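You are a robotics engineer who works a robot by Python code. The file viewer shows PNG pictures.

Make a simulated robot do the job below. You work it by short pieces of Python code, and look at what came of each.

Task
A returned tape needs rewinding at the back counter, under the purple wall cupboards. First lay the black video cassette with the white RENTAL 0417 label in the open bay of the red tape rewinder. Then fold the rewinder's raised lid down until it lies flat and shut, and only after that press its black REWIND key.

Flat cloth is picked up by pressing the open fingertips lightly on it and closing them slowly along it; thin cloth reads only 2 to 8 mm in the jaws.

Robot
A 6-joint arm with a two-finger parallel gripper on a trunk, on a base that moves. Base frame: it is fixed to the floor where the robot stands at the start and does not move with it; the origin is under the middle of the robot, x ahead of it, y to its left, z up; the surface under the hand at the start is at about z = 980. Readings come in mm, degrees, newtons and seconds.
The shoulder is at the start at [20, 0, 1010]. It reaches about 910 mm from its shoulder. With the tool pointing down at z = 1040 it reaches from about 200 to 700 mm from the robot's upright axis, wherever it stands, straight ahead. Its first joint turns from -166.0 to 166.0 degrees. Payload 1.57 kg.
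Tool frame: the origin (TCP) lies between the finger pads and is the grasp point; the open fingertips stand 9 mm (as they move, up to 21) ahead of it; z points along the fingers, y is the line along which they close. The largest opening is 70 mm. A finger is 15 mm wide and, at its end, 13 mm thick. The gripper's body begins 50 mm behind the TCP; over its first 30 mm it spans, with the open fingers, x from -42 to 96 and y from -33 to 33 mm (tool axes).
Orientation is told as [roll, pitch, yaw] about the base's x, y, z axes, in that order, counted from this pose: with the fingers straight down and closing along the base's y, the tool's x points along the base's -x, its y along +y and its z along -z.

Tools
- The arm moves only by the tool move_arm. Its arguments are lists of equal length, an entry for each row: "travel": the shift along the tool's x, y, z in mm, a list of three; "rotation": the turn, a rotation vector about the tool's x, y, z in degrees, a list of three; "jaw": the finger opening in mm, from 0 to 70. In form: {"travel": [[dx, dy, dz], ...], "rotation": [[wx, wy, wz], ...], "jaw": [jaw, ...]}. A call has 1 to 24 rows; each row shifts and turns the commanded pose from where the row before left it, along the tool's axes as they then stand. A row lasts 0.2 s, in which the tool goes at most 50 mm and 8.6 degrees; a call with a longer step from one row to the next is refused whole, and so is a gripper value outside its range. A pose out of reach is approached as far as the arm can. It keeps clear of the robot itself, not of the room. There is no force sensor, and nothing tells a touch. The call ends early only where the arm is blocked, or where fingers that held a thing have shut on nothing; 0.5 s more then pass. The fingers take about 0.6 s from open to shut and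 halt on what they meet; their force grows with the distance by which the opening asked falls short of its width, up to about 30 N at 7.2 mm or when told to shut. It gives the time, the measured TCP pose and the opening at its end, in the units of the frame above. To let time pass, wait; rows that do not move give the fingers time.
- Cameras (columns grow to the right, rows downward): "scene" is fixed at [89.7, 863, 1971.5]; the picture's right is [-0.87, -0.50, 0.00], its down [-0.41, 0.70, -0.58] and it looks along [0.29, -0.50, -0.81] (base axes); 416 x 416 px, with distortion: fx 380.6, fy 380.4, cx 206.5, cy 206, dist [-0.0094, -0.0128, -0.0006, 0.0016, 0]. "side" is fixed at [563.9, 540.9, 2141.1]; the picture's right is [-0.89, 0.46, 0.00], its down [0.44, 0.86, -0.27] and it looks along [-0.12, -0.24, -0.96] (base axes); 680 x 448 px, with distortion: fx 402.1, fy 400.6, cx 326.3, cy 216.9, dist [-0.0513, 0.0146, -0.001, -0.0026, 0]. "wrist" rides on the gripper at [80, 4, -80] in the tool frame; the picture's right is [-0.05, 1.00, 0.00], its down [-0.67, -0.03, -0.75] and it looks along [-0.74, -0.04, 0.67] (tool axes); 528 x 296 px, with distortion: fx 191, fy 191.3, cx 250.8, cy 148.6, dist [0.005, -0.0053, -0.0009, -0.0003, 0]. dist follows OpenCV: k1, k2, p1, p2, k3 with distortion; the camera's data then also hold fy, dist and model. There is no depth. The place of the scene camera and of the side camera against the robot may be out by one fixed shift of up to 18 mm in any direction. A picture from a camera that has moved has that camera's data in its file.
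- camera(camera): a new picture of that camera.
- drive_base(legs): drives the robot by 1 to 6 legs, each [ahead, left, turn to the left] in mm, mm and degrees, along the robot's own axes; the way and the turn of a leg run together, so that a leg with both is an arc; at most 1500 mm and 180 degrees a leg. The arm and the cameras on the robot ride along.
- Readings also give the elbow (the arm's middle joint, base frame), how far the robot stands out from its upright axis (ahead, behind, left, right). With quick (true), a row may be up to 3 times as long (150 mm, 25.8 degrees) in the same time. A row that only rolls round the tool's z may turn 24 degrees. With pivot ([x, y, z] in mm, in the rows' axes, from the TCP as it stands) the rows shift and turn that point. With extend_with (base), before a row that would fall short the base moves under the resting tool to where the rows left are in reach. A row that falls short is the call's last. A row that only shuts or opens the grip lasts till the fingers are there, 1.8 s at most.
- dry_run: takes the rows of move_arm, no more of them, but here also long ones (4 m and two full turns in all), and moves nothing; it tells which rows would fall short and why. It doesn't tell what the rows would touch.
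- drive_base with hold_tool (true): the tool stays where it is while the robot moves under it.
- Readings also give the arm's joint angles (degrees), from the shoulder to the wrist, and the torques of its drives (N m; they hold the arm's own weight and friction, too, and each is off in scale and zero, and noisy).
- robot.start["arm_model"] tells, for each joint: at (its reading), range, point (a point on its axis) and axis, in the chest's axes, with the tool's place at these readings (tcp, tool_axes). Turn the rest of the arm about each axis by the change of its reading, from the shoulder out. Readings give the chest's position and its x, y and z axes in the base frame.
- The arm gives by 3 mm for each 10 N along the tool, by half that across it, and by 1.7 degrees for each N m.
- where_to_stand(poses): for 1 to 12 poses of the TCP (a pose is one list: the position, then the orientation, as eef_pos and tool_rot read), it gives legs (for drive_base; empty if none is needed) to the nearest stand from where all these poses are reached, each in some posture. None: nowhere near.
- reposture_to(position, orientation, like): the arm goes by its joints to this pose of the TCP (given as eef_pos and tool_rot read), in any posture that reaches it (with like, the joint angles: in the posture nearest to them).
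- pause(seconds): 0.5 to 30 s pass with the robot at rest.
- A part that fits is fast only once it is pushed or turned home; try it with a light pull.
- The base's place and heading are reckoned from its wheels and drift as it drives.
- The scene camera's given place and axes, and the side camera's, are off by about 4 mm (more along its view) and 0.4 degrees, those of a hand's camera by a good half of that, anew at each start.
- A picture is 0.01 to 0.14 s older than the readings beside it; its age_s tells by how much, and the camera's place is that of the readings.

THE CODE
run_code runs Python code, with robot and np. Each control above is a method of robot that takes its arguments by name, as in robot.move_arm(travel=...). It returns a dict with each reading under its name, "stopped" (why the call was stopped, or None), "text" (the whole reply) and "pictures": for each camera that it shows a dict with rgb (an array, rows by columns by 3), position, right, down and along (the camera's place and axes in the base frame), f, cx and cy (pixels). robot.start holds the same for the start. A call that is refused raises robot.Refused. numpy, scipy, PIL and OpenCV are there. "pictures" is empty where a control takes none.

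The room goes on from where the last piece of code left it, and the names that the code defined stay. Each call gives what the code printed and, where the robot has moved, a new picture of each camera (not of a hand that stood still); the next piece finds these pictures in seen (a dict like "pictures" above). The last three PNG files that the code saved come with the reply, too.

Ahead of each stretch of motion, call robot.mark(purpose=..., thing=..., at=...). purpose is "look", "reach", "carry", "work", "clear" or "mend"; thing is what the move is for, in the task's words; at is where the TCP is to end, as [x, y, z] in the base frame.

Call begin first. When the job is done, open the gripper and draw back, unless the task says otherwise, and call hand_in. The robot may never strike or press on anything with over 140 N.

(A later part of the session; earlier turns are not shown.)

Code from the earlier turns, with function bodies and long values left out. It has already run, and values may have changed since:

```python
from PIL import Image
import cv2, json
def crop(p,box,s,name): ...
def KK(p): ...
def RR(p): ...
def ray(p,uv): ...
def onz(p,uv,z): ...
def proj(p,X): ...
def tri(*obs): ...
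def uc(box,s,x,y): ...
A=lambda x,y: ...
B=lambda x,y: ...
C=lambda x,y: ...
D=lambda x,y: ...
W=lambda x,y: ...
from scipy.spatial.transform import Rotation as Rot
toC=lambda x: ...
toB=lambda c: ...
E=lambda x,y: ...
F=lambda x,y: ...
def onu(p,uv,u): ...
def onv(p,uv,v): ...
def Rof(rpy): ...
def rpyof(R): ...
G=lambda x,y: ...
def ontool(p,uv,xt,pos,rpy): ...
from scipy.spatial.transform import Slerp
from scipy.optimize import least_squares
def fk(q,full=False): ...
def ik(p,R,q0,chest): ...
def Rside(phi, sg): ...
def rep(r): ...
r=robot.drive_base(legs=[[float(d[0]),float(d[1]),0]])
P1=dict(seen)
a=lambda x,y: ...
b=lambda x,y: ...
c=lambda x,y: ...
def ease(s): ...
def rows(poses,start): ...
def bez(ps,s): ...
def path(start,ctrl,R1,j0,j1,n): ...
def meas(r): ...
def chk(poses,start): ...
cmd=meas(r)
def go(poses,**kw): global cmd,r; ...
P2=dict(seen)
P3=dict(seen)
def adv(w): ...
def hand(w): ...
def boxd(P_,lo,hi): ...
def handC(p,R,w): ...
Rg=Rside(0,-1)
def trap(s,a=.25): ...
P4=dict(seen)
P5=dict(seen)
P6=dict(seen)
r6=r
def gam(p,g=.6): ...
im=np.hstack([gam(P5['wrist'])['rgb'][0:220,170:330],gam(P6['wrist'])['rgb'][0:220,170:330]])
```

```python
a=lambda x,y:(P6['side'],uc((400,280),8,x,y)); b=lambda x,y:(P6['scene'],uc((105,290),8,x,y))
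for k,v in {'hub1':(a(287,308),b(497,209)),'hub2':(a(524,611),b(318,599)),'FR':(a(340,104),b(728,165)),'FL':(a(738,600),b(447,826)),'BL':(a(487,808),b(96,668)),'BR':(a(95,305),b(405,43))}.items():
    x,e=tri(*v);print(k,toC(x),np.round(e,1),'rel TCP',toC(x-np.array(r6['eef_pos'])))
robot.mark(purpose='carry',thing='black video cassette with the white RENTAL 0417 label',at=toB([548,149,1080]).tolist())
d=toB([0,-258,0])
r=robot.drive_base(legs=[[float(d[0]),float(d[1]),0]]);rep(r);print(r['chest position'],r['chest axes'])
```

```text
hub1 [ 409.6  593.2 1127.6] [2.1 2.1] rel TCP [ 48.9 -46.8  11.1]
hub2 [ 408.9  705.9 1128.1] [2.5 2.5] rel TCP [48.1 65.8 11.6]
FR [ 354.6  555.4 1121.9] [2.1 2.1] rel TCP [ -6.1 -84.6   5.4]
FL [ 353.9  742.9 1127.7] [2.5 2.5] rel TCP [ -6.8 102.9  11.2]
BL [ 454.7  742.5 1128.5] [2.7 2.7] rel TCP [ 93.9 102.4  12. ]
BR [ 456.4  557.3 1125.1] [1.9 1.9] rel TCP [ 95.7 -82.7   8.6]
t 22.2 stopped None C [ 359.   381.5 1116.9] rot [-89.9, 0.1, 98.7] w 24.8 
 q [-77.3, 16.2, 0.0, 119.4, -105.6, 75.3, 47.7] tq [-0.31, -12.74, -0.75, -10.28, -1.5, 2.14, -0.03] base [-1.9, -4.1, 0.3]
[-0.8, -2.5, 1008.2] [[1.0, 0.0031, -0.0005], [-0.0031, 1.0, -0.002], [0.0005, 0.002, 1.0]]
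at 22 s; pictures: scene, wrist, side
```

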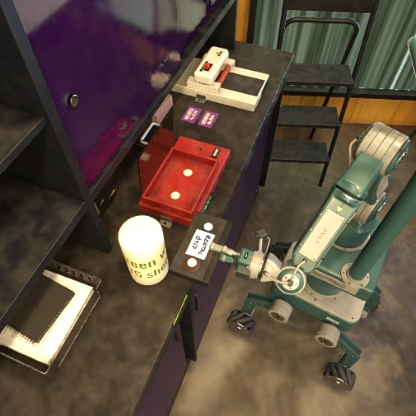

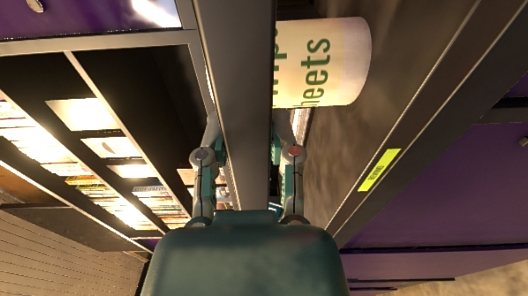

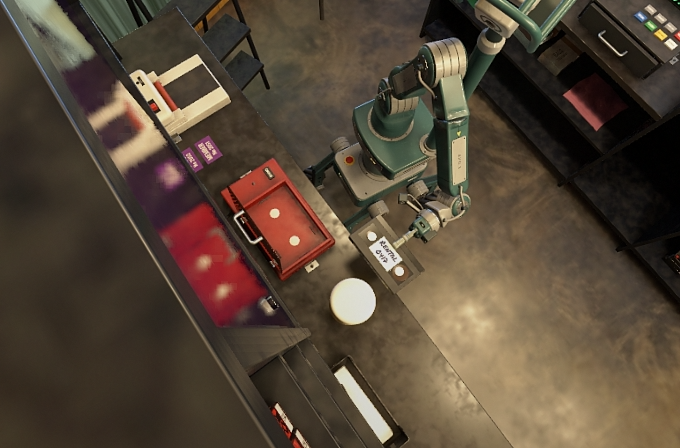

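```python
P7=dict(seen);r7=r
from scipy import ndimage as ndi
def blob(p,uv,rad=9,thr=175):
    x0,y0=int(uv[0])-rad,int(uv[1])-rad;s=6
    im=cv2.resize(p['rgb'][y0:y0+2*rad+1,x0:x0+2*rad+1].astype('float32'),None,fx=s,fy=s,interpolation=cv2.INTER_CUBIC)
    m=im.min(2)>thr;m=ndi.binary_opening(m,iterations=8);lab,_=ndi.label(m);k=lab[int((uv[1]-y0+.5)*s),int((uv[0]-x0+.5)*s)]
    assert k>0
    cy,cx=ndi.center_of_mass(lab==k);return (p,uc((x0,y0),s,cx,cy))
for n,(s1,s2) in {'hub1':((372,237),(208,227)),'hub2':((399,271),(192,262))}.items():
    x,e=tri(blob(P7['side'],s1),blob(P7['scene'],s2));print(n,toC(x),np.round(e,1),toC(x-np.array(r['eef_pos'])))
for n,(s1,s2) in {'sp1':((274,213),(187,172)),'sp2':((294,240),(175,195))}.items():
    x,e=tri(blob(P7['side'],s1,thr=130),blob(P7['scene'],s2,thr=130));print(n,toC(x),np.round(e,1))
# average the still pictures of the rewinder
avg={k:dict(P7[k],rgb=np.mean([p[k]['rgb'] for p in (P1,P2,P3,P4,P5,P6)],0).astype('uint8')) for k in('side','scene')}
def overlay(p,box,s,polys,name,g=1):
    im=np.array(Image.fromarray(gam(p,g)['rgb']).crop(box).resize((int((box[2]-box[0])*s),int((box[3]-box[1])*s)),Image.BICUBIC))
    for pl,col in polys:
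        pl=np.array(pl,float);pl=np.vstack([np.linspace(a_,b_,8) for a_,b_ in zip(pl[:-1],pl[1:])])
        B_=toB(pl);ok=(B_-p['position'])@p['along']>15
        uv=(proj(p,B_[ok])-np.array(box[:2])+.5)*s
        cv2.polylines(im,[np.clip(uv,-5000,5000).round().astype('int32')],False,col,1,cv2.LINE_AA)
    Image.fromarray(im).save(name)
def rect(u0,u1,v0,v1,z): return [(u0,v0,z),(u1,v0,z),(u1,v1,z),(u0,v1,z),(u0,v0,z)]
pol=[(rect(496,648,51,260,1056),(0,255,255)),(rect(496,648,51,260,1022),(0,255,0))]
overlay(avg['side'],(210,150,345,290),7,pol,'a.png',.8)
overlay(avg['scene'],(125,95,240,235),7,pol,'b.png',.8)
```

```text
hub1 [ 410.6  334.5 1126.7] [2. 2.] [ 51.6 -47.    9.8]
hub2 [ 409.7  447.6 1127.1] [1.8 1.8] [50.7 66.1 10.2]
sp1 [ 572.9  103.3 1024.4] [1.4 1.4]
sp2 [ 572.7  203.6 1024.1] [1.6 1.6]
at 22 s; pictures: a.png, b.png
```

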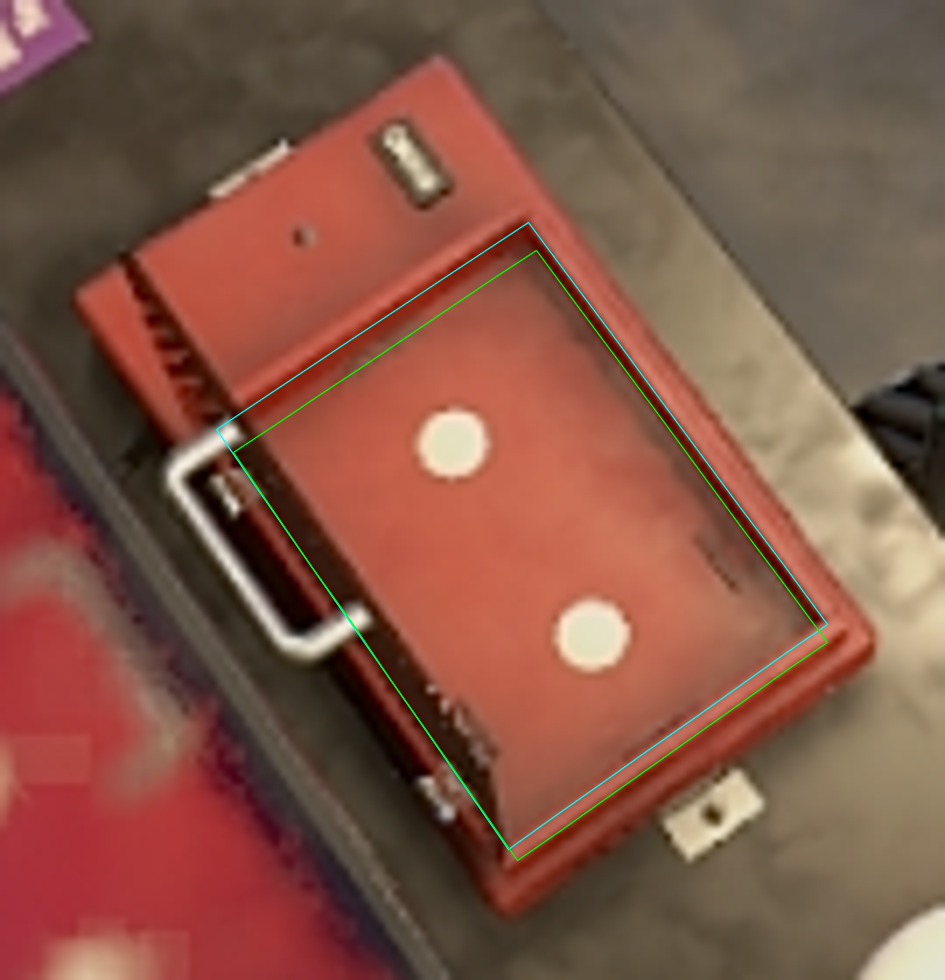

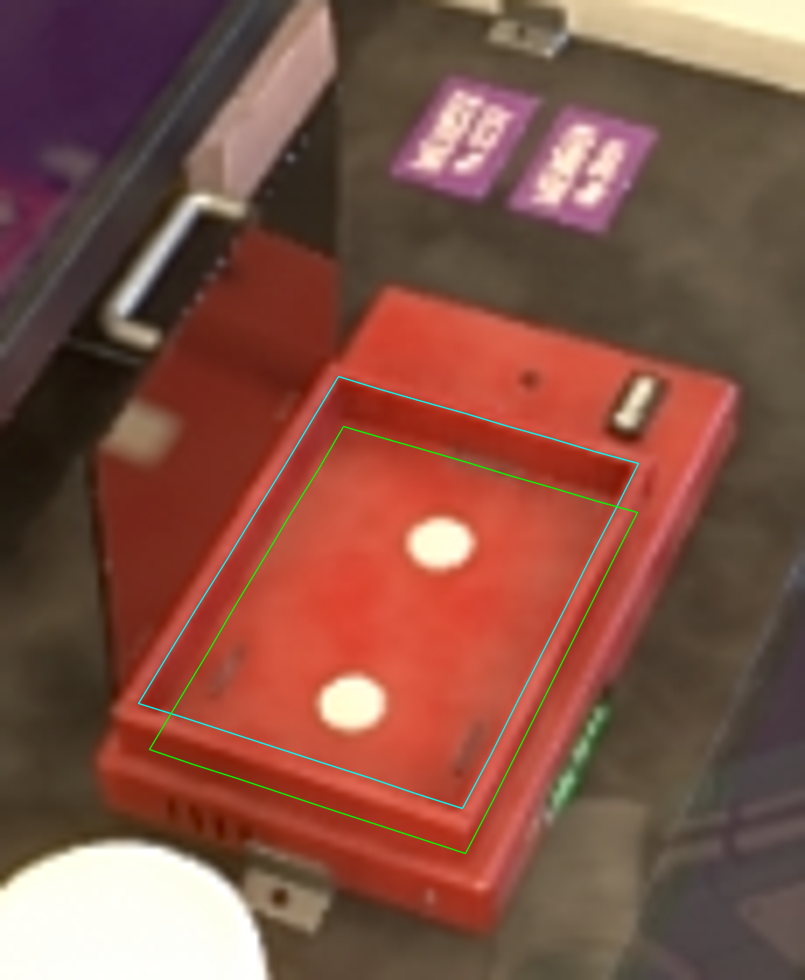

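```python
CS=np.array([(x,y,z) for x in np.linspace(-93.5,93.5,9) for y in(-12.5,12.5) for z in np.linspace(-9.5,93.5,6)])
def cassC(p,R): return toC(CS@R.T+p)
def cand(P_): 
    d=np.c_[np.hypot(P_[:,0]-547,P_[:,1]-430)-56,P_[:,2]-1163];return np.linalg.norm(np.maximum(d,0),axis=1).min()
cmd=meas(r)
ps=path(cmd,[[365,230,1130],[440,144,1150],[538,144,1122]],Rside(26,-1),0,0,15)
ok=True
for p,R,w in ps:
    K_=np.vstack([cassC(p,R),handC(p,R,25)]);v_=(cand(K_),boxd(K_,[485,31,980],[651,256,1058]),boxd(K_,[629,31,1160],[660,256,1240]));print(toC(p),np.round(v_));ok&=min(v_)>9
rw=chk(ps,cmd)
if ok:
    robot.mark(purpose='carry',thing='black video cassette with the white RENTAL 0417 label',at=toB([549,144,1078]).tolist())
    go(ps)
```

```text
[ 359.2  375.7 1117.4] [ 39.  62. 181.]
[ 360.3  359.9 1118.9] [ 37.  57. 178.]
[ 363.   336.4 1121.1] [ 34.  55. 175.]
[ 368.3  307.9 1124.1] [ 33.  52. 169.]
[ 376.8  277.2 1127.5] [ 40.  49. 161.]
[ 389.   246.8 1130.9] [ 54.  46. 149.]
[ 404.8  218.6 1133.8] [ 71.  44. 134.]
[ 423.8  194.4 1135.6] [ 89.  42. 117.]
[ 445.1  175.1 1136.1] [106.  39.  99.]
[ 467.2  161.  1135.1] [120.  34.  82.]
[ 488.8  151.8 1132.6] [129.  29.  70.]
[ 508.2  146.8 1129.2] [134.  23.  64.]
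[ 523.9  144.6 1125.7] [136.  17.  63.]
[ 534.3  144.  1123. ] [136.  13.  62.]
[ 538.  144. 1122.] [137.  12.  62.]
max step 33.0 2.6
every row is in reach
t 26.1 stopped None C [ 537.4  143.1 1119.8] rot [-64.0, 0.0, 98.7] w 24.8 
 q [-31.6, 3.1, 0.0, 120.1, -103.9, 21.2, 25.5] tq [-1.12, -10.48, -0.75, -12.45, -0.54, 1.15, -0.07] base [-1.9, -4.5, 0.3]
 err [-0.6 -0.9 -2.2] [-0.   0.   0.1]
at 26 s; pictures: scene, wrist, side
```

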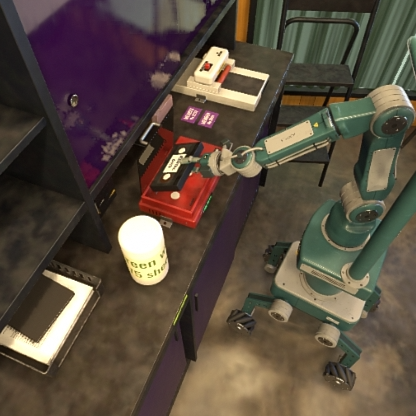

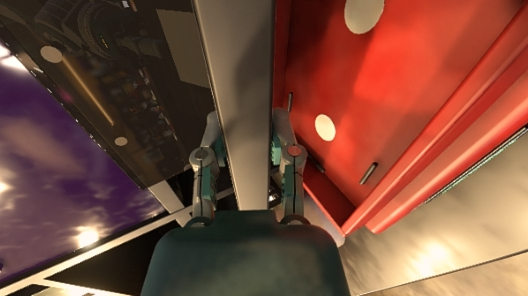

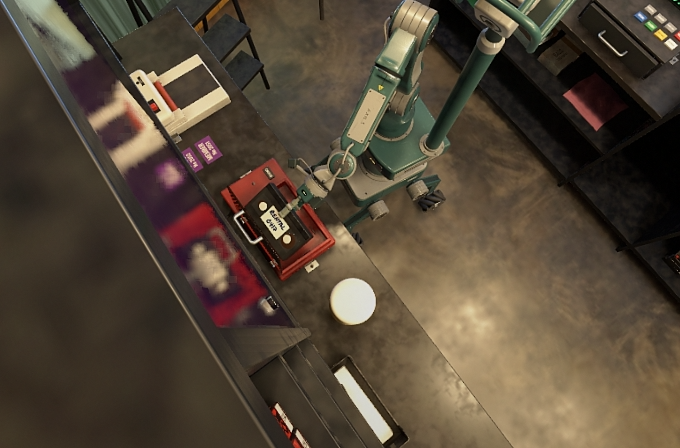

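```python
P8=dict(seen);r8=r
def wfix(p,r):
    q=dict(p);q['position']=np.array(p['position'])+Rof(r['tool_rot'])@np.array([0,1.9,0]);return q
w8=wfix(P8['wrist'],r)
for z in (1023,1026,1029):
    s1=toC(onz(w8,(364,13),z));s2=toC(onz(w8,(325,127.5),z));print(z,s1,s2,s2-s1)
for z in (1054,1057,1060): print(z,'rim in',toC(onz(w8,(340,229),z)),'out',toC(onz(w8,(344,236),z)))
pol=[(rect(491.5,644.5,37.5,249.5,1057),(0,255,255)),(rect(485.5,650.5,31.5,255.5,1057),(0,255,255)),(rect(491.5,644.5,37.5,249.5,1026),(0,255,0)),([(652,255.5,1060),(629,255.5,1235),(629,31,1235)],(255,255,0))]
overlay(w8,(0,0,528,296),2.8,pol,'a.png',.7)
crop(gam(w8,.7),(260,0,528,270),4,'b.png')
crop(gam(P8['side'],.8),(210,150,345,290),7,'c.png')
for n,(s1,s2) in {'hub1':((263,206),(182,151)),'hub2':((287,239),(167,176))}.items():
    x,e=tri(blob(P8['side'],s1,thr=130),blob(P8['scene'],s2,thr=150));print(n,toC(x),np.round(e,1),toC(x-np.array(r['eef_pos'])))
```

```text
1023 [ 563.3   99.9 1023. ] [ 565.   198.6 1023. ] [ 1.7 98.8  0. ]
1026 [ 560.9   99.  1026. ] [ 562.6  195.4 1026. ] [ 1.7 96.4  0. ]
1029 [ 558.6   98.1 1029. ] [ 560.2  192.2 1029. ] [ 1.6 94.1  0. ]
1054 rim in [ 487.8  253.5 1054. ] out [ 481.6  256.  1054. ]
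1057 rim in [ 487.1  247.5 1057. ] out [ 481.   249.9 1057. ]
1060 rim in [ 486.3  241.5 1060. ] out [ 480.5  243.8 1060. ]
hub1 [ 592.3   95.9 1112.8] [1.3 1.3] [ 54.9 -47.2  -7. ]
hub2 [ 591.9  208.  1111.7] [1.8 1.8] [54.4 64.8 -8.1]
at 26 s; pictures: a.png, b.png, c.png
```

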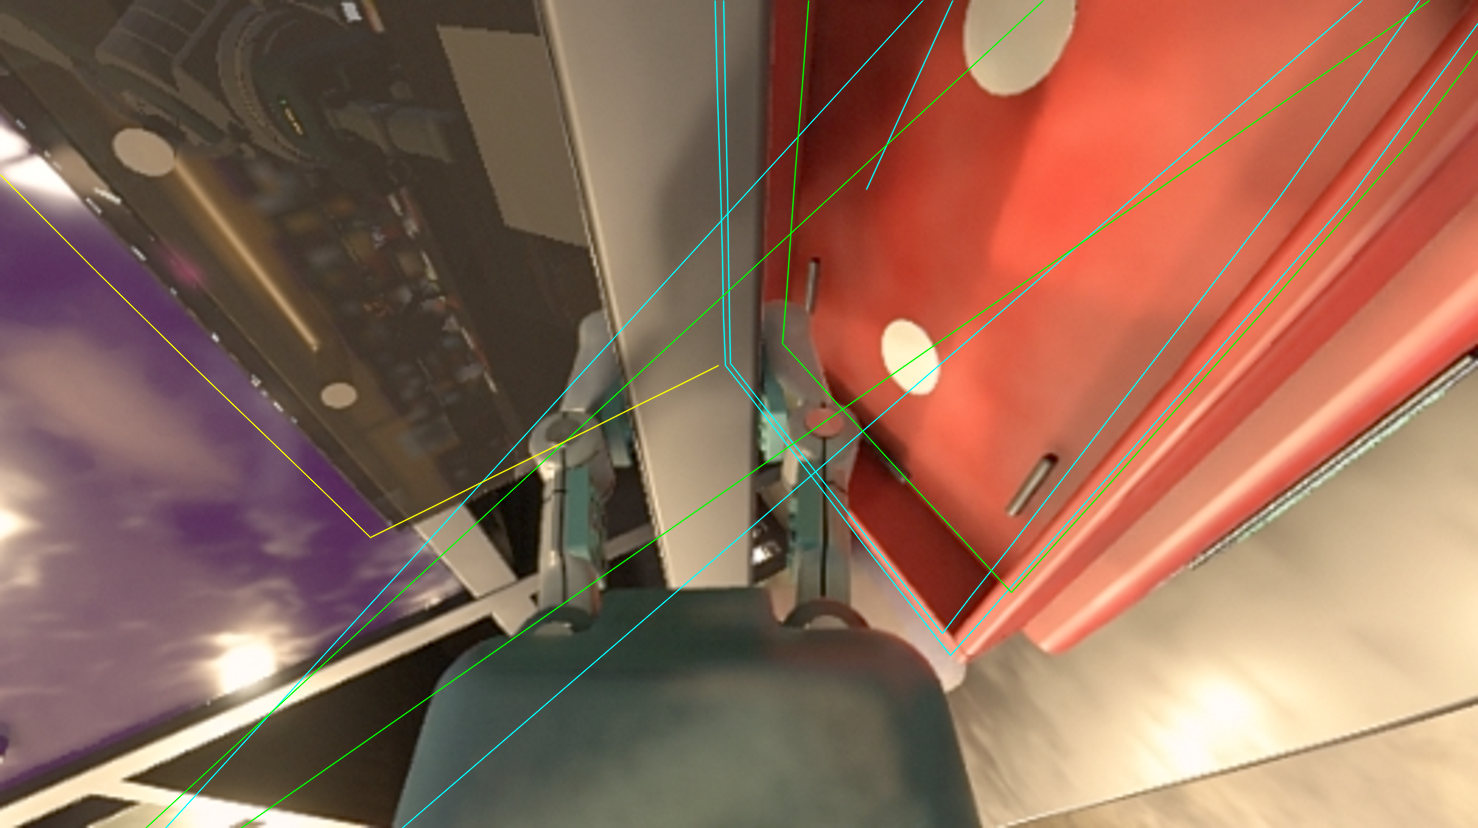

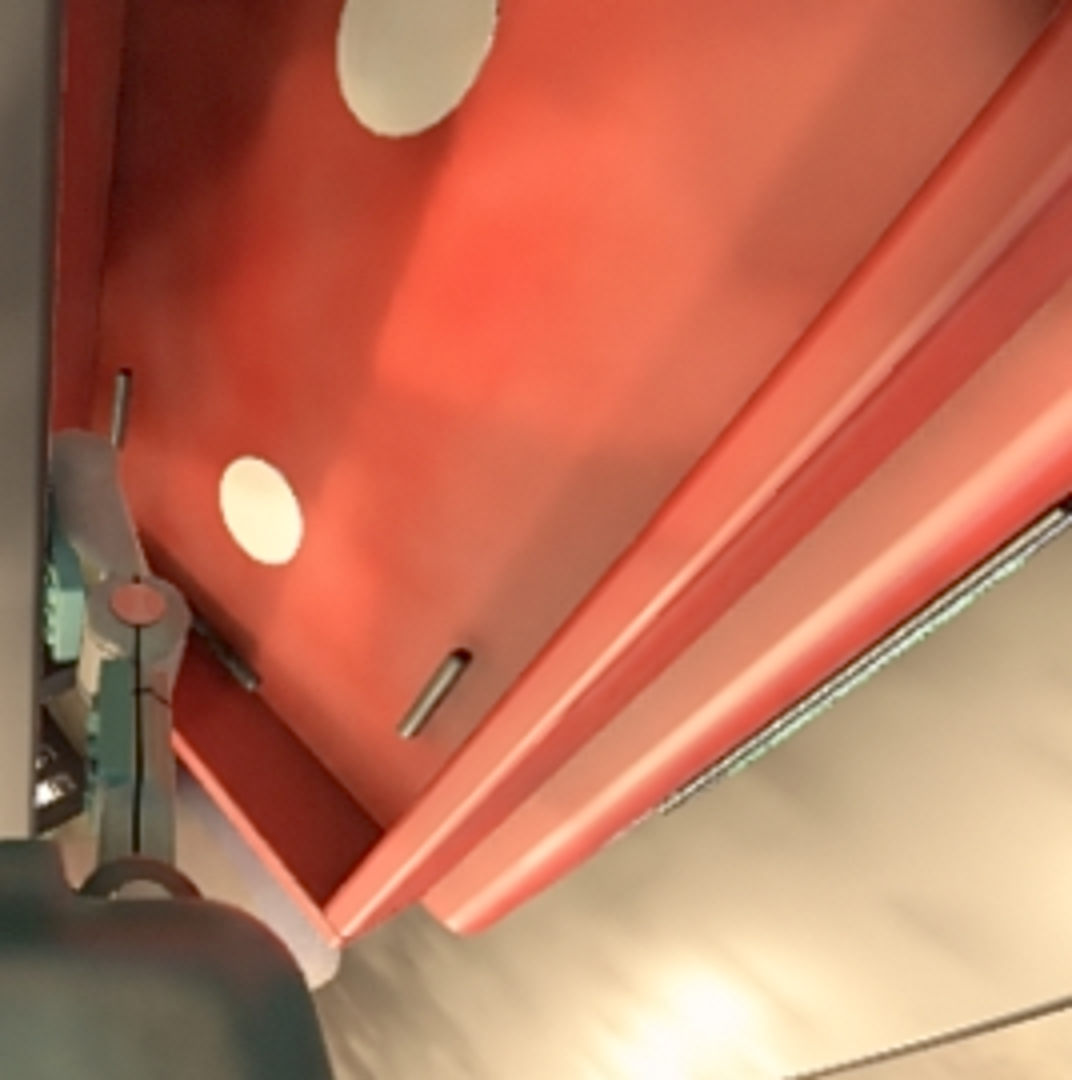

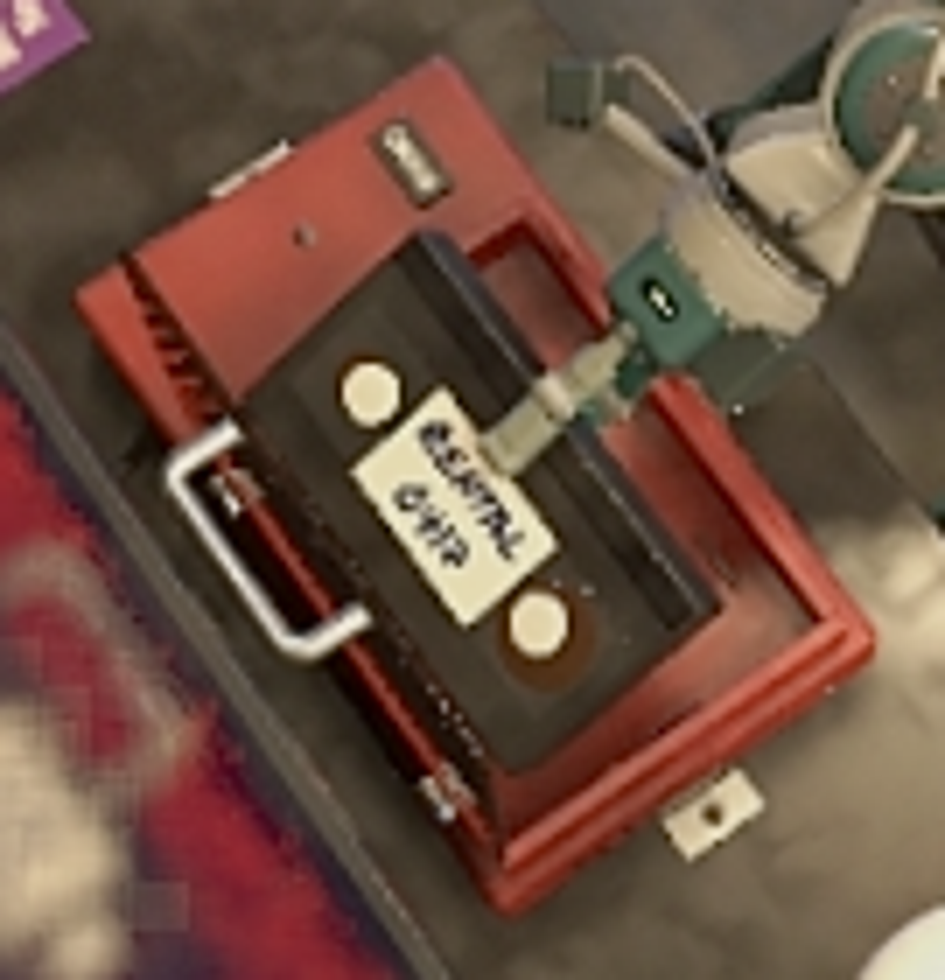

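```python
g=lambda x,y:(w8,uc((260,0),4,x,y))
for n,xy in {'front a':(464,654),'front b':(408,733),'back a':(125,372),'back b':(118,445),'left':(255,687),'backwall foot':(126,5),'backwall foot2':(92,425),'leftwall foot':(382,828)}.items(): print(n,toC(onz(*g(*xy),1023)))
for n,xy in {'rim in':(1062,5),'rim in2':(640,535),'rim out':(1070,160),'rim out2':(640,620)}.items(): print(n,toC(onz(*g(*xy),1055.5)))
zf=1023;uF=488;uB=641.5;zr=1055.5
def release(u0,ph0=26,ph1=70,n=12,hend=10):
    out=[]
    for i in range(1,n+1):
        s=float(trap(i/n,.25));ph=ph0+(ph1-ph0)*s
        b0=ph0-2.4;be=b0+(np.degrees(np.arcsin(hend/103))-b0)*s**1.5
        d=30*(1-s);w=min(70,32+38*s/.6)
        N=np.array([u0-103*np.cos(np.radians(be)),zf+103*np.sin(np.radians(be))])
        f=np.radians(ph);zt=np.array([np.cos(f),-np.sin(f)]);up=np.array([np.sin(f),np.cos(f)])
        tip=N+d*zt;T_=tip-(9+adv(w))*zt+w/2*up
        out.append((T_,ph,w,be,tip))
    return out
def show(u0,**k):
  for T_,ph,w,be,tip in release(u0,**k):
    H=handC(toB([T_[0],146,T_[1]]),Rside(ph,-1),w);f=np.radians(ph);b_=np.radians(be)
    ut=tip+w*np.array([np.sin(f),np.cos(f)]);gap=(ut-np.array([u0,zf]))@np.array([np.sin(b_),np.cos(b_)])-25
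    print(T_,'ph %.0f w %.0f be %.1f'%(ph,w,be),'tip',tip,'wall %.1f floor %.1f upper gap %.1f counter %.0f'%(boxd(H,[uF-6.5,30,1000],[uF,260,zr]),boxd(H,[470,-55,980],[660,270,zf]),gap,boxd(H,[417,-500,0],[900,900,980])))
for ph in (26,28,30):
    f=np.radians(ph);T_=np.array([623,zf])-93.5*np.array([np.cos(f),-np.sin(f)])+12.5*np.array([np.sin(f),np.cos(f)])
    print(ph,T_,boxd(handC(toB([T_[0],146,T_[1]]),Rside(ph,-1),32),[uF-6.5,30,1000],[uF,260,zr]))
show(623,ph0=28)
```

```text
front a [ 506.8  191.4 1023. ]
front b [ 506.6  221.4 1023. ]
back a [ 628.1  192.3 1023. ]
back b [ 627.2  218.7 1023. ]
left [ 547.8  255.2 1023. ]
backwall foot [ 643.9  105.7 1023. ]
backwall foot2 [ 642.7  220.5 1023. ]
leftwall foot [ 498.4  256.  1023. ]
rim in [ 488.3   77.4 1055.5]
rim in2 [ 488.   127.  1055.5]
rim out [ 482.    85.4 1055.5]
rim out2 [ 482.3  136.1 1055.5]
26 [ 544.4 1075.2] 11.980981615099836
28 [ 546.3 1077.9] 16.768743606167163
30 [ 548.3 1080.6] 21.5017343699222
[ 546.4 1077.4] ph 29 w 33 be 25.5 tip [ 555.9 1053.2] wall 17.0 floor 18.9 upper gap 6.5 counter 62
[ 546.4 1078.2] ph 31 w 37 be 25.2 tip [ 553.6 1052.5] wall 19.1 floor 18.4 upper gap 8.6 counter 61
[ 546.7 1078.9] ph 35 w 43 be 24.2 tip [ 549.6 1050.9] wall 18.4 floor 17.3 upper gap 12.1 counter 60
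[ 547.5 1078.7] ph 40 w 50 be 22.7 tip [ 544.6 1048.9] wall 15.9 floor 15.9 upper gap 16.1 counter 59
[ 549.  1077.2] ph 44 w 57 be 20.7 tip [ 539.8 1046.7] wall 13.5 floor 14.4 upper gap 19.6 counter 57
[ 551.3 1074.4] ph 49 w 64 be 18.5 tip [ 535.2 1044.4] wall 11.3 floor 12.9 upper gap 22.3 counter 56
[ 553.8 1070. ] ph 54 w 70 be 16.0 tip [ 530.9 1042. ] wall 10.0 floor 11.3 upper gap 23.3 counter 54
[ 552.2 1065.6] ph 58 w 70 be 13.3 tip [ 527.1 1039.6] wall 9.1 floor 9.8 upper gap 18.6 counter 53
[ 551. 1061.] ph 63 w 70 be 10.4 tip [ 524.  1037.1] wall 8.1 floor 8.2 upper gap 13.5 counter 51
[ 550.5 1056.9] ph 67 w 70 be 7.8 tip [ 521.8 1034.9] wall 7.6 floor 6.8 upper gap 9.0 counter 50
[ 550.3 1054.3] ph 69 w 70 be 6.1 tip [ 520.8 1033.5] wall 7.5 floor 5.9 upper gap 6.2 counter 49
[ 550.3 1053.4] ph 70 w 70 be 5.6 tip [ 520.5 1033. ] wall 7.5 floor 5.6 upper gap 5.2 counter 49
at 26 s; pictures: none, as the robot has not moved
```

```python
robot.mark(purpose='carry',thing='black video cassette with the white RENTAL 0417 label',at=toB([544,147,1077]).tolist())
go(path(cmd,[[540,147,1105],[544,147,1077.5]],Rside(26,-1),0,0,7))
```

```text
t 27.8 stopped None C [ 545.   146.9 1079.7] rot [-65.0, -0.5, 98.8] w 25.2 
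 q [-31.7, 7.6, 0.0, 122.6, -121.7, 24.4, 44.8] tq [-1.19, -8.16, -0.62, -8.64, -0.11, 0.55, -0.26] base [-1.9, -4.5, 0.3]
 err [ 1.  -0.1  2.2] [ 0.6 -0.9  0.2]
at 28 s; pictures: scene, wrist, side
```

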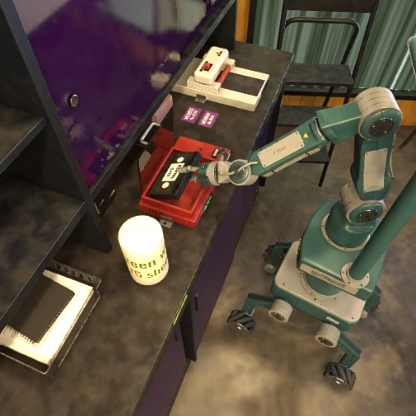

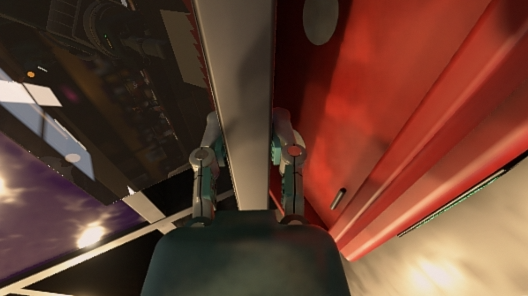

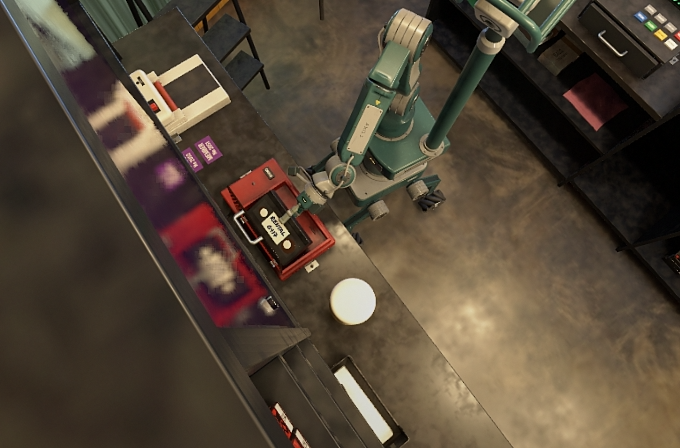

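```python
P9=dict(seen);r9=r;w9=wfix(P9['wrist'],r)
crop(gam(w9,.55),(240,0,508,270),4,'a.png')
crop(gam(P9['side'],.8),(210,150,345,290),7,'b.png')
crop(gam(P9['scene'],.8),(125,95,240,235),7,'c.png')
for n,(s1,s2) in {'hub1':((264,213),(181,159)),'hub2':((287,245),(166,185))}.items():
    x,e=tri(blob(P9['side'],s1,thr=120),blob(P9['scene'],s2,thr=150));print(n,toC(x),np.round(e,1),toC(x-np.array(r['eef_pos'])))
def disc(p,uv,z):
    im=p['rgb'].astype(float);m=im[...,1]/(im[...,0]+1)>.55;lab,_=ndi.label(m);k=lab[uv[1],uv[0]];M=(lab==k)
    cs=cv2.findContours(M.astype('uint8'),cv2.RETR_EXTERNAL,cv2.CHAIN_APPROX_NONE)[0][0][:,0];cs=cs[cs[:,1]>1]
    Pp=np.array([toC(onz(p,tuple(c_),z))[:2] for c_ in cs.astype(float)])
    s=least_squares(lambda x:np.linalg.norm(Pp-x[:2],axis=1)-x[2],np.r_[Pp.mean(0),12]);return s.x
for z in (1020,1023,1026,1029): print(z,disc(w8,(364,13),z),disc(w9,(321,22),z),disc(w8,(325,127),z))
```

```text
hub1 [ 598.8   99.  1072. ] [1.3 1.3] [ 53.9 -47.9  -7.7]
hub2 [ 598.1  211.3 1072.6] [1.6 1.6] [53.1 64.5 -7.1]
1020 [568.5  98.4  14.5] [569.1  98.   14.5] [568.4 202.5  14.6]
1023 [566.1  97.5  14.2] [565.7  96.8  14. ] [565.9 199.3  14.3]
1026 [563.6  96.7  13.8] [562.2  95.7  13.5] [563.5 196.   14. ]
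1029 [561.2  95.9  13.5] [558.7  94.5  13. ] [561.1 192.8  13.6]
at 28 s; pictures: a.png, b.png, c.png
```

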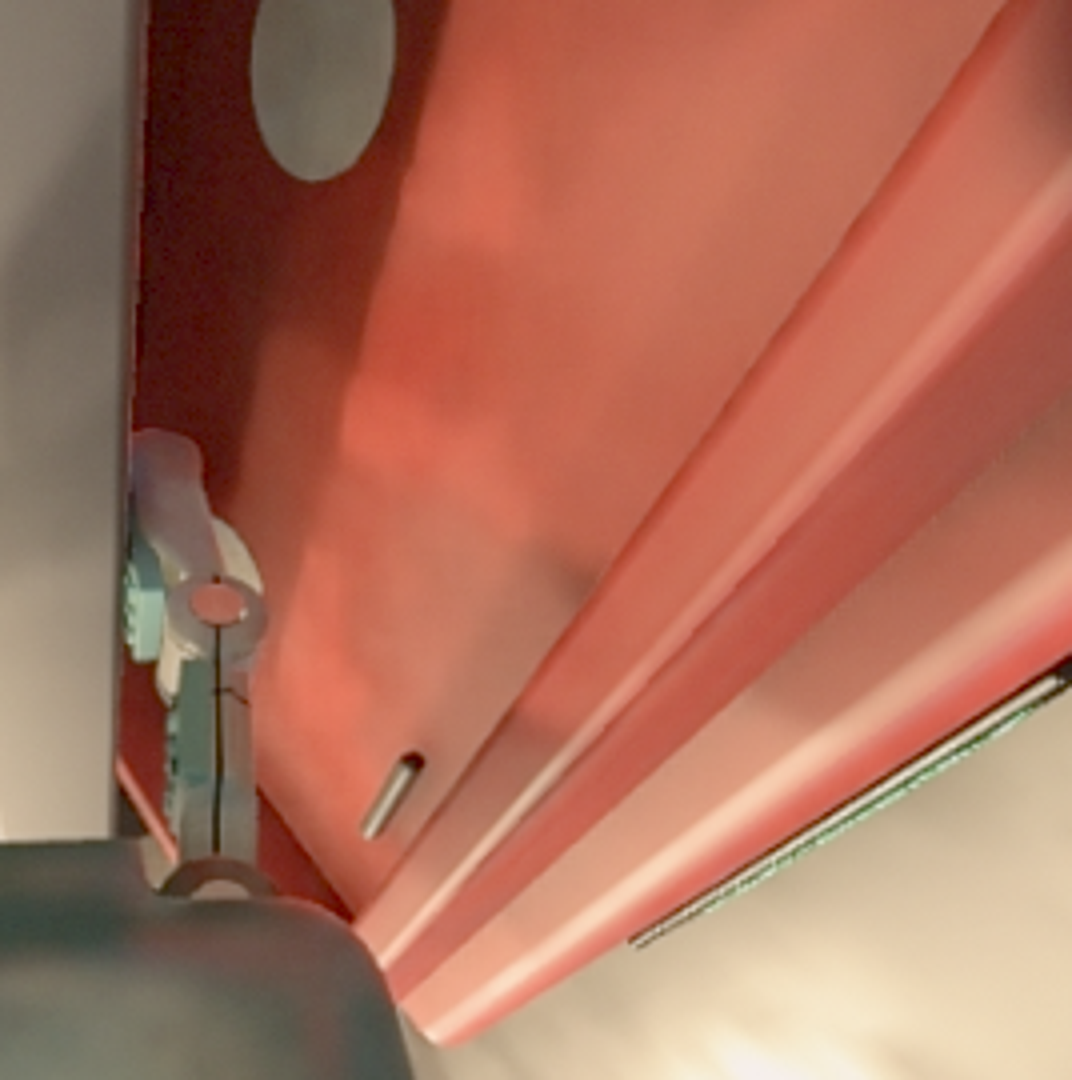

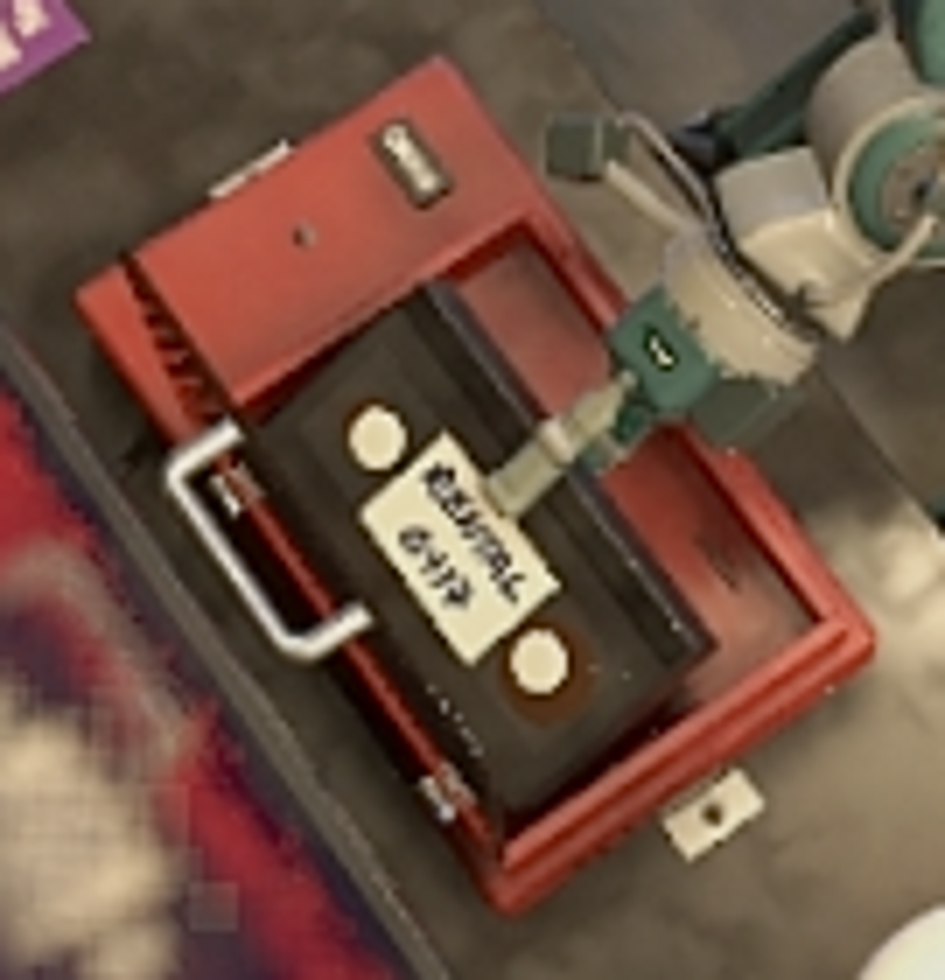

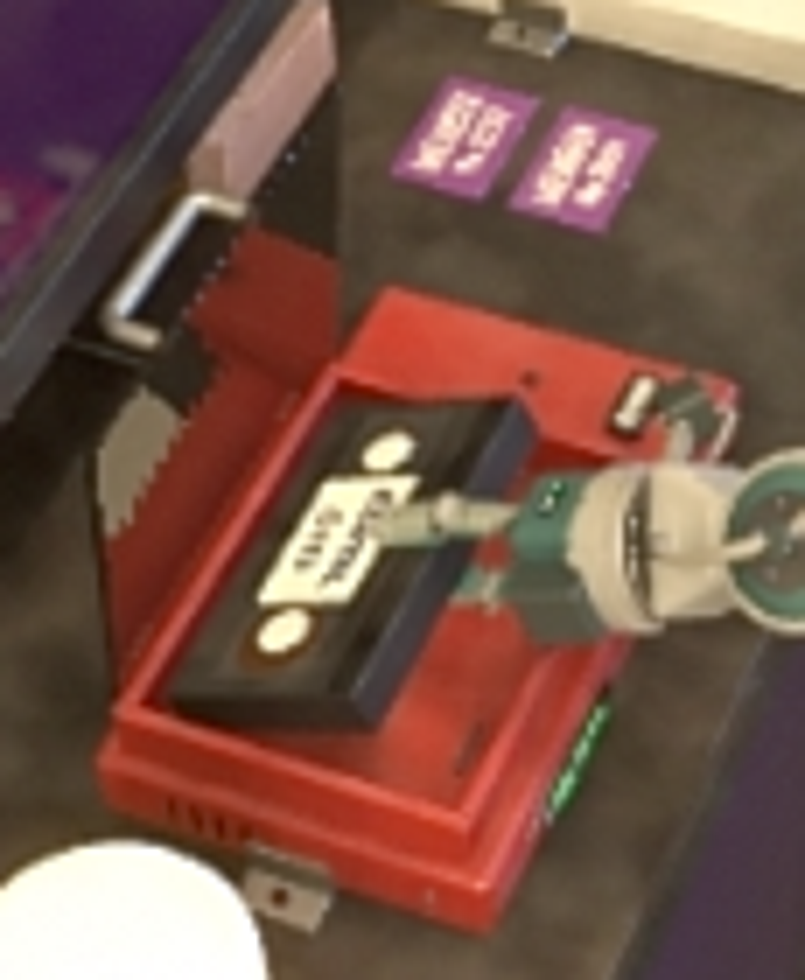

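```python
def z_(p,box,s,g=.6): 
    im=Image.fromarray(gam(p,g)['rgb']).crop(box);return np.array(im.resize((im.width*s,im.height*s),Image.LANCZOS))
Image.fromarray(np.vstack([np.hstack([z_(w8,(350,155,390,195),14),z_(w9,(318,180,358,220),14)]),np.hstack([z_(w8,(270,82,310,122),14),z_(w8,(296,145,336,185),14)])])).save('a.png')
Image.fromarray(np.hstack([z_(avg['scene'],(140,145,220,220),9,.8),z_(avg['side'],(240,180,330,255),9,.8)])).save('b.png')
Image.fromarray(np.hstack([z_(w8,(180,0,320,220),4),z_(w9,(180,0,320,220),4)])).save('c.png')
```

```text
at 28 s; pictures: a.png, b.png, c.png
```

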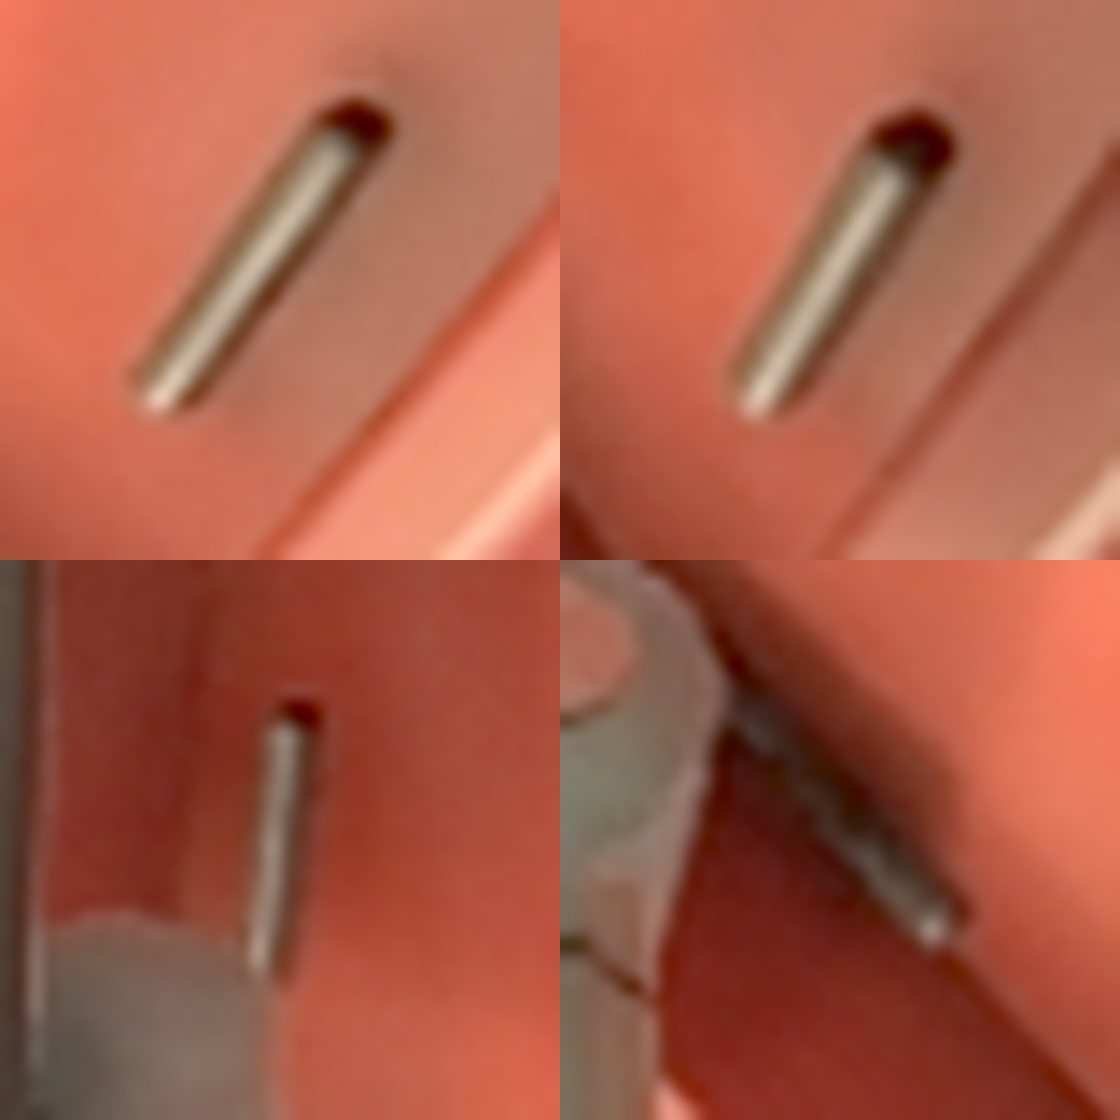

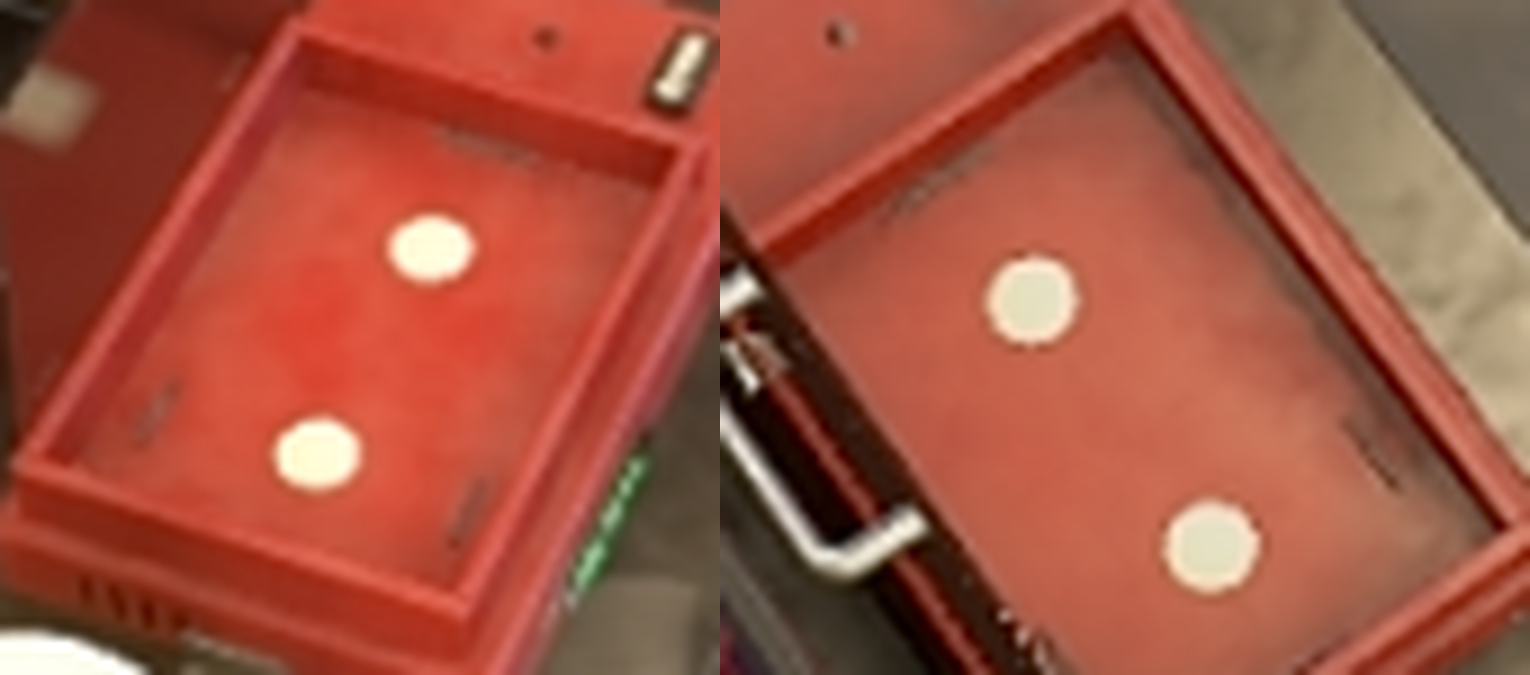

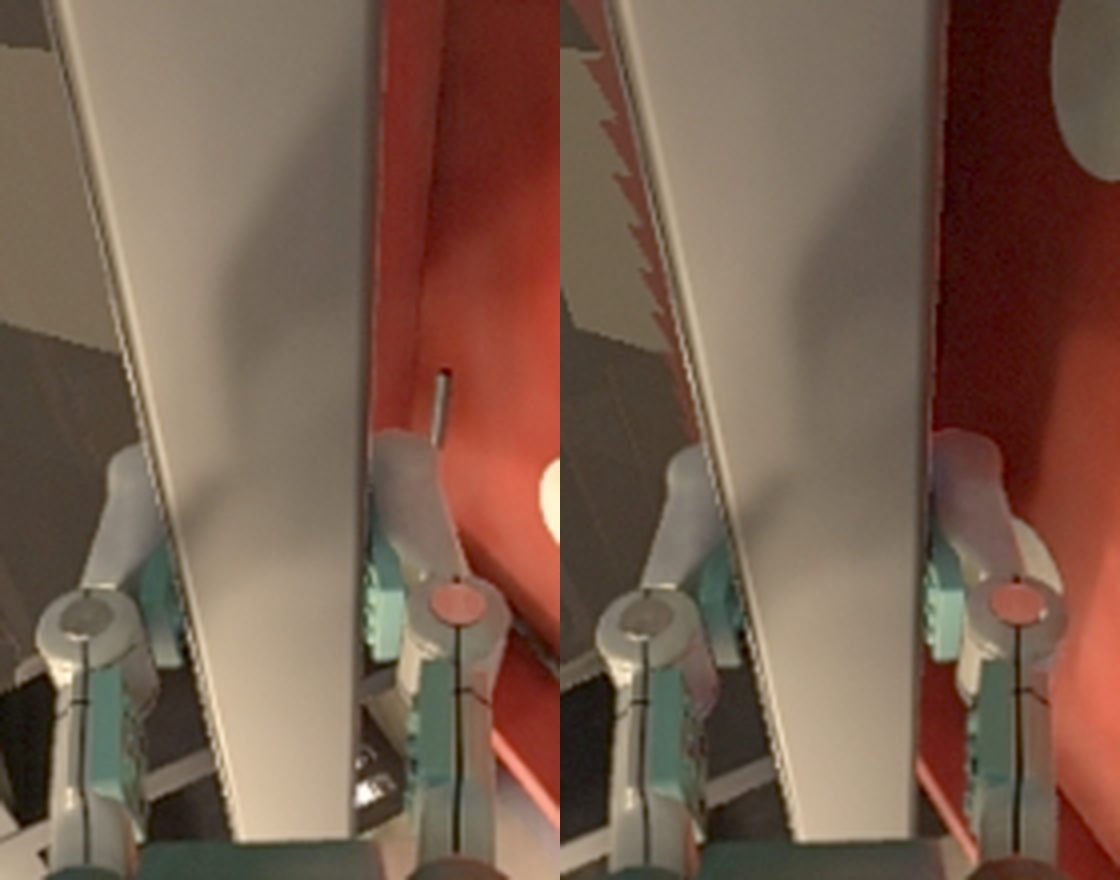

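```python
robot.mark(purpose='carry',thing='black video cassette with the white RENTAL 0417 label',at=toB([540,147,1077]).tolist())
go(path(cmd,[[540,147,1077.5],[540,147,1077]],Rside(26,-1),0,0,3))
def faredge(r):
    p,R=meas(r);return toC(np.array([[93.5,12.5,93.5],[-93.5,12.5,93.5]])@R.T+p)
print(faredge(r9),faredge(r))
```

```text
t 28.6 stopped None C [ 540.   146.9 1075.1] rot [-64.2, 0.2, 98.8] w 25.2 
 q [-31.8, 7.4, 0.0, 123.0, -119.8, 24.2, 42.8] tq [-1.35, -11.32, -0.84, -11.24, -0.4, 1.62, -0.09] base [-2.0, -4.4, 0.3]
 err [ 0.  -0.1 -1.9] [-0.2 -0.2  0.2]
[[ 624.8   54.1 1028. ]
 [ 624.1  241.1 1029.7]] [[ 619.1   53.5 1023.5]
 [ 618.5  240.5 1022.8]]
at 29 s; pictures: scene, wrist, side
```

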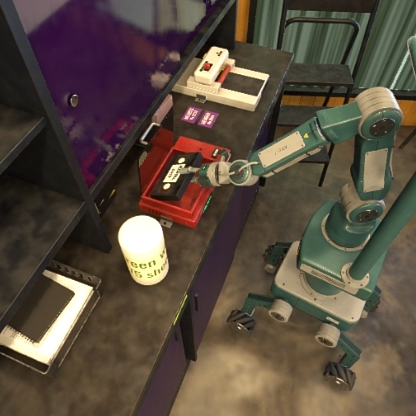

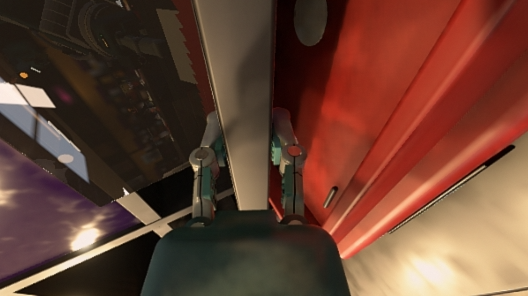

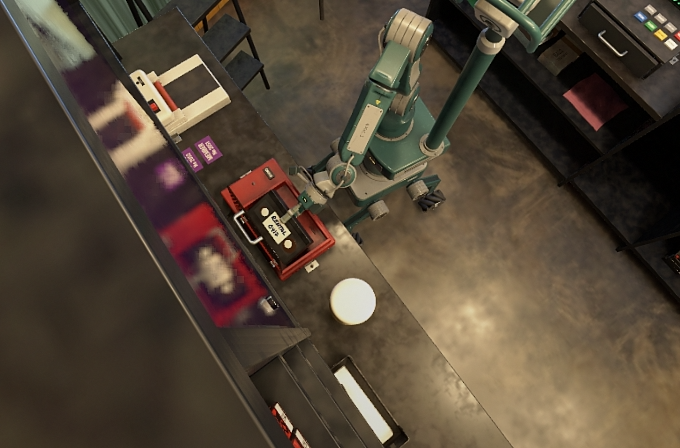

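```python
P10=dict(seen);r10=r
u0=619
# (phi, d along pad from tip to the cassette's near edge, tip height, jaw)
tab=[(27,30,27.5,35),(29,30,26.5,39),(32,30,25,44),(36,30,23,50),(40,30,21,56),(44,29,19,62),(48,27,17.3,66),(52,24,15.8,70),(56,20,14.4,70),(60,15.5,13.2,70),(63,12,12.4,70),(64,10.5,12.2,70),
     (66,8,11.8,70),(68.5,4,11.3,70),(71,0,11,70)]
rel=[]
for ph,d,h,w in tab:
    f=np.radians(ph);zt=np.array([np.cos(f),-np.sin(f)]);up=np.array([np.sin(f),np.cos(f)])
    b_=np.arcsin((h+d*np.sin(f))/103);N=np.array([u0-103*np.cos(b_),zf+103*np.sin(b_)]);tip=N+d*zt;T_=tip-(9+adv(w))*zt+w/2*up
    H=handC(toB([T_[0],147,T_[1]]),Rside(ph,-1),w);gap=(tip+w*up-np.array([u0,zf]))@np.array([np.sin(b_),np.cos(b_)])-25
    print(T_,'ph %.0f w %.0f be %.1f'%(ph,w,np.degrees(b_)),'tip',tip,'wall %.1f floor %.1f upper gap %.1f'%(boxd(H,[uF-6.5,30,1000],[uF,260,zr]),boxd(H,[470,-55,980],[660,270,zf]),gap))
    rel.append((toB([T_[0],147,T_[1]+1]),Rside(ph,-1),w))
rw=chk([(cmd[0],cmd[1],32)]+rel,cmd)
```

```text
[ 541.7 1075. ] ph 27 w 35 be 23.5 tip [ 551.3 1050.5] wall 12.2 floor 15.9 upper gap 8.1
[ 543.5 1075.8] ph 29 w 39 be 23.5 tip [ 550.8 1049.5] wall 13.5 floor 15.1 upper gap 10.9
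[ 546.2 1076.3] ph 32 w 44 be 23.4 tip [ 549.9 1048. ] wall 15.1 floor 14.0 upper gap 14.0
[ 549.8 1076.1] ph 36 w 50 be 23.2 tip [ 548.6 1046. ] wall 16.2 floor 12.5 upper gap 17.1
[ 553.7 1075.1] ph 40 w 56 be 23.0 tip [ 547.2 1044. ] wall 16.6 floor 11.0 upper gap 19.8
[ 556.9 1073.2] ph 44 w 62 be 22.3 tip [ 544.6 1042. ] wall 15.5 floor 9.6 upper gap 21.9
[ 558.2 1070.6] ph 48 w 66 be 21.3 tip [ 541.1 1040.3] wall 13.9 floor 8.6 upper gap 21.8
[ 558.8 1067.4] ph 52 w 70 be 19.7 tip [ 536.8 1038.8] wall 11.9 floor 7.8 upper gap 21.3
[ 555.9 1064.4] ph 56 w 70 be 17.5 tip [ 532.  1037.4] wall 9.3 floor 7.1 upper gap 17.3
[ 553.1 1061.5] ph 60 w 70 be 15.0 tip [ 527.3 1036.2] wall 7.8 floor 6.7 upper gap 13.5
[ 551.2 1059.3] ph 63 w 70 be 13.0 tip [ 524.1 1035.4] wall 7.1 floor 6.5 upper gap 10.8
[ 550.4 1058.6] ph 64 w 70 be 12.1 tip [ 522.9 1035.2] wall 6.7 floor 6.5 upper gap 10.0
[ 549.4 1057.3] ph 66 w 70 be 10.7 tip [ 521.  1034.8] wall 6.5 floor 6.5 upper gap 8.3
[ 547.8 1055.5] ph 68 w 70 be 8.4 tip [ 518.6 1034.3] wall 6.4 floor 6.5 upper gap 6.4
[ 546.8 1053.9] ph 71 w 70 be 6.1 tip [ 516.6 1034. ] wall 6.9 floor 6.8 upper gap 4.7
max step 4.2 4.0
every row is in reach
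at 29 s; pictures: scene, wrist, side
```

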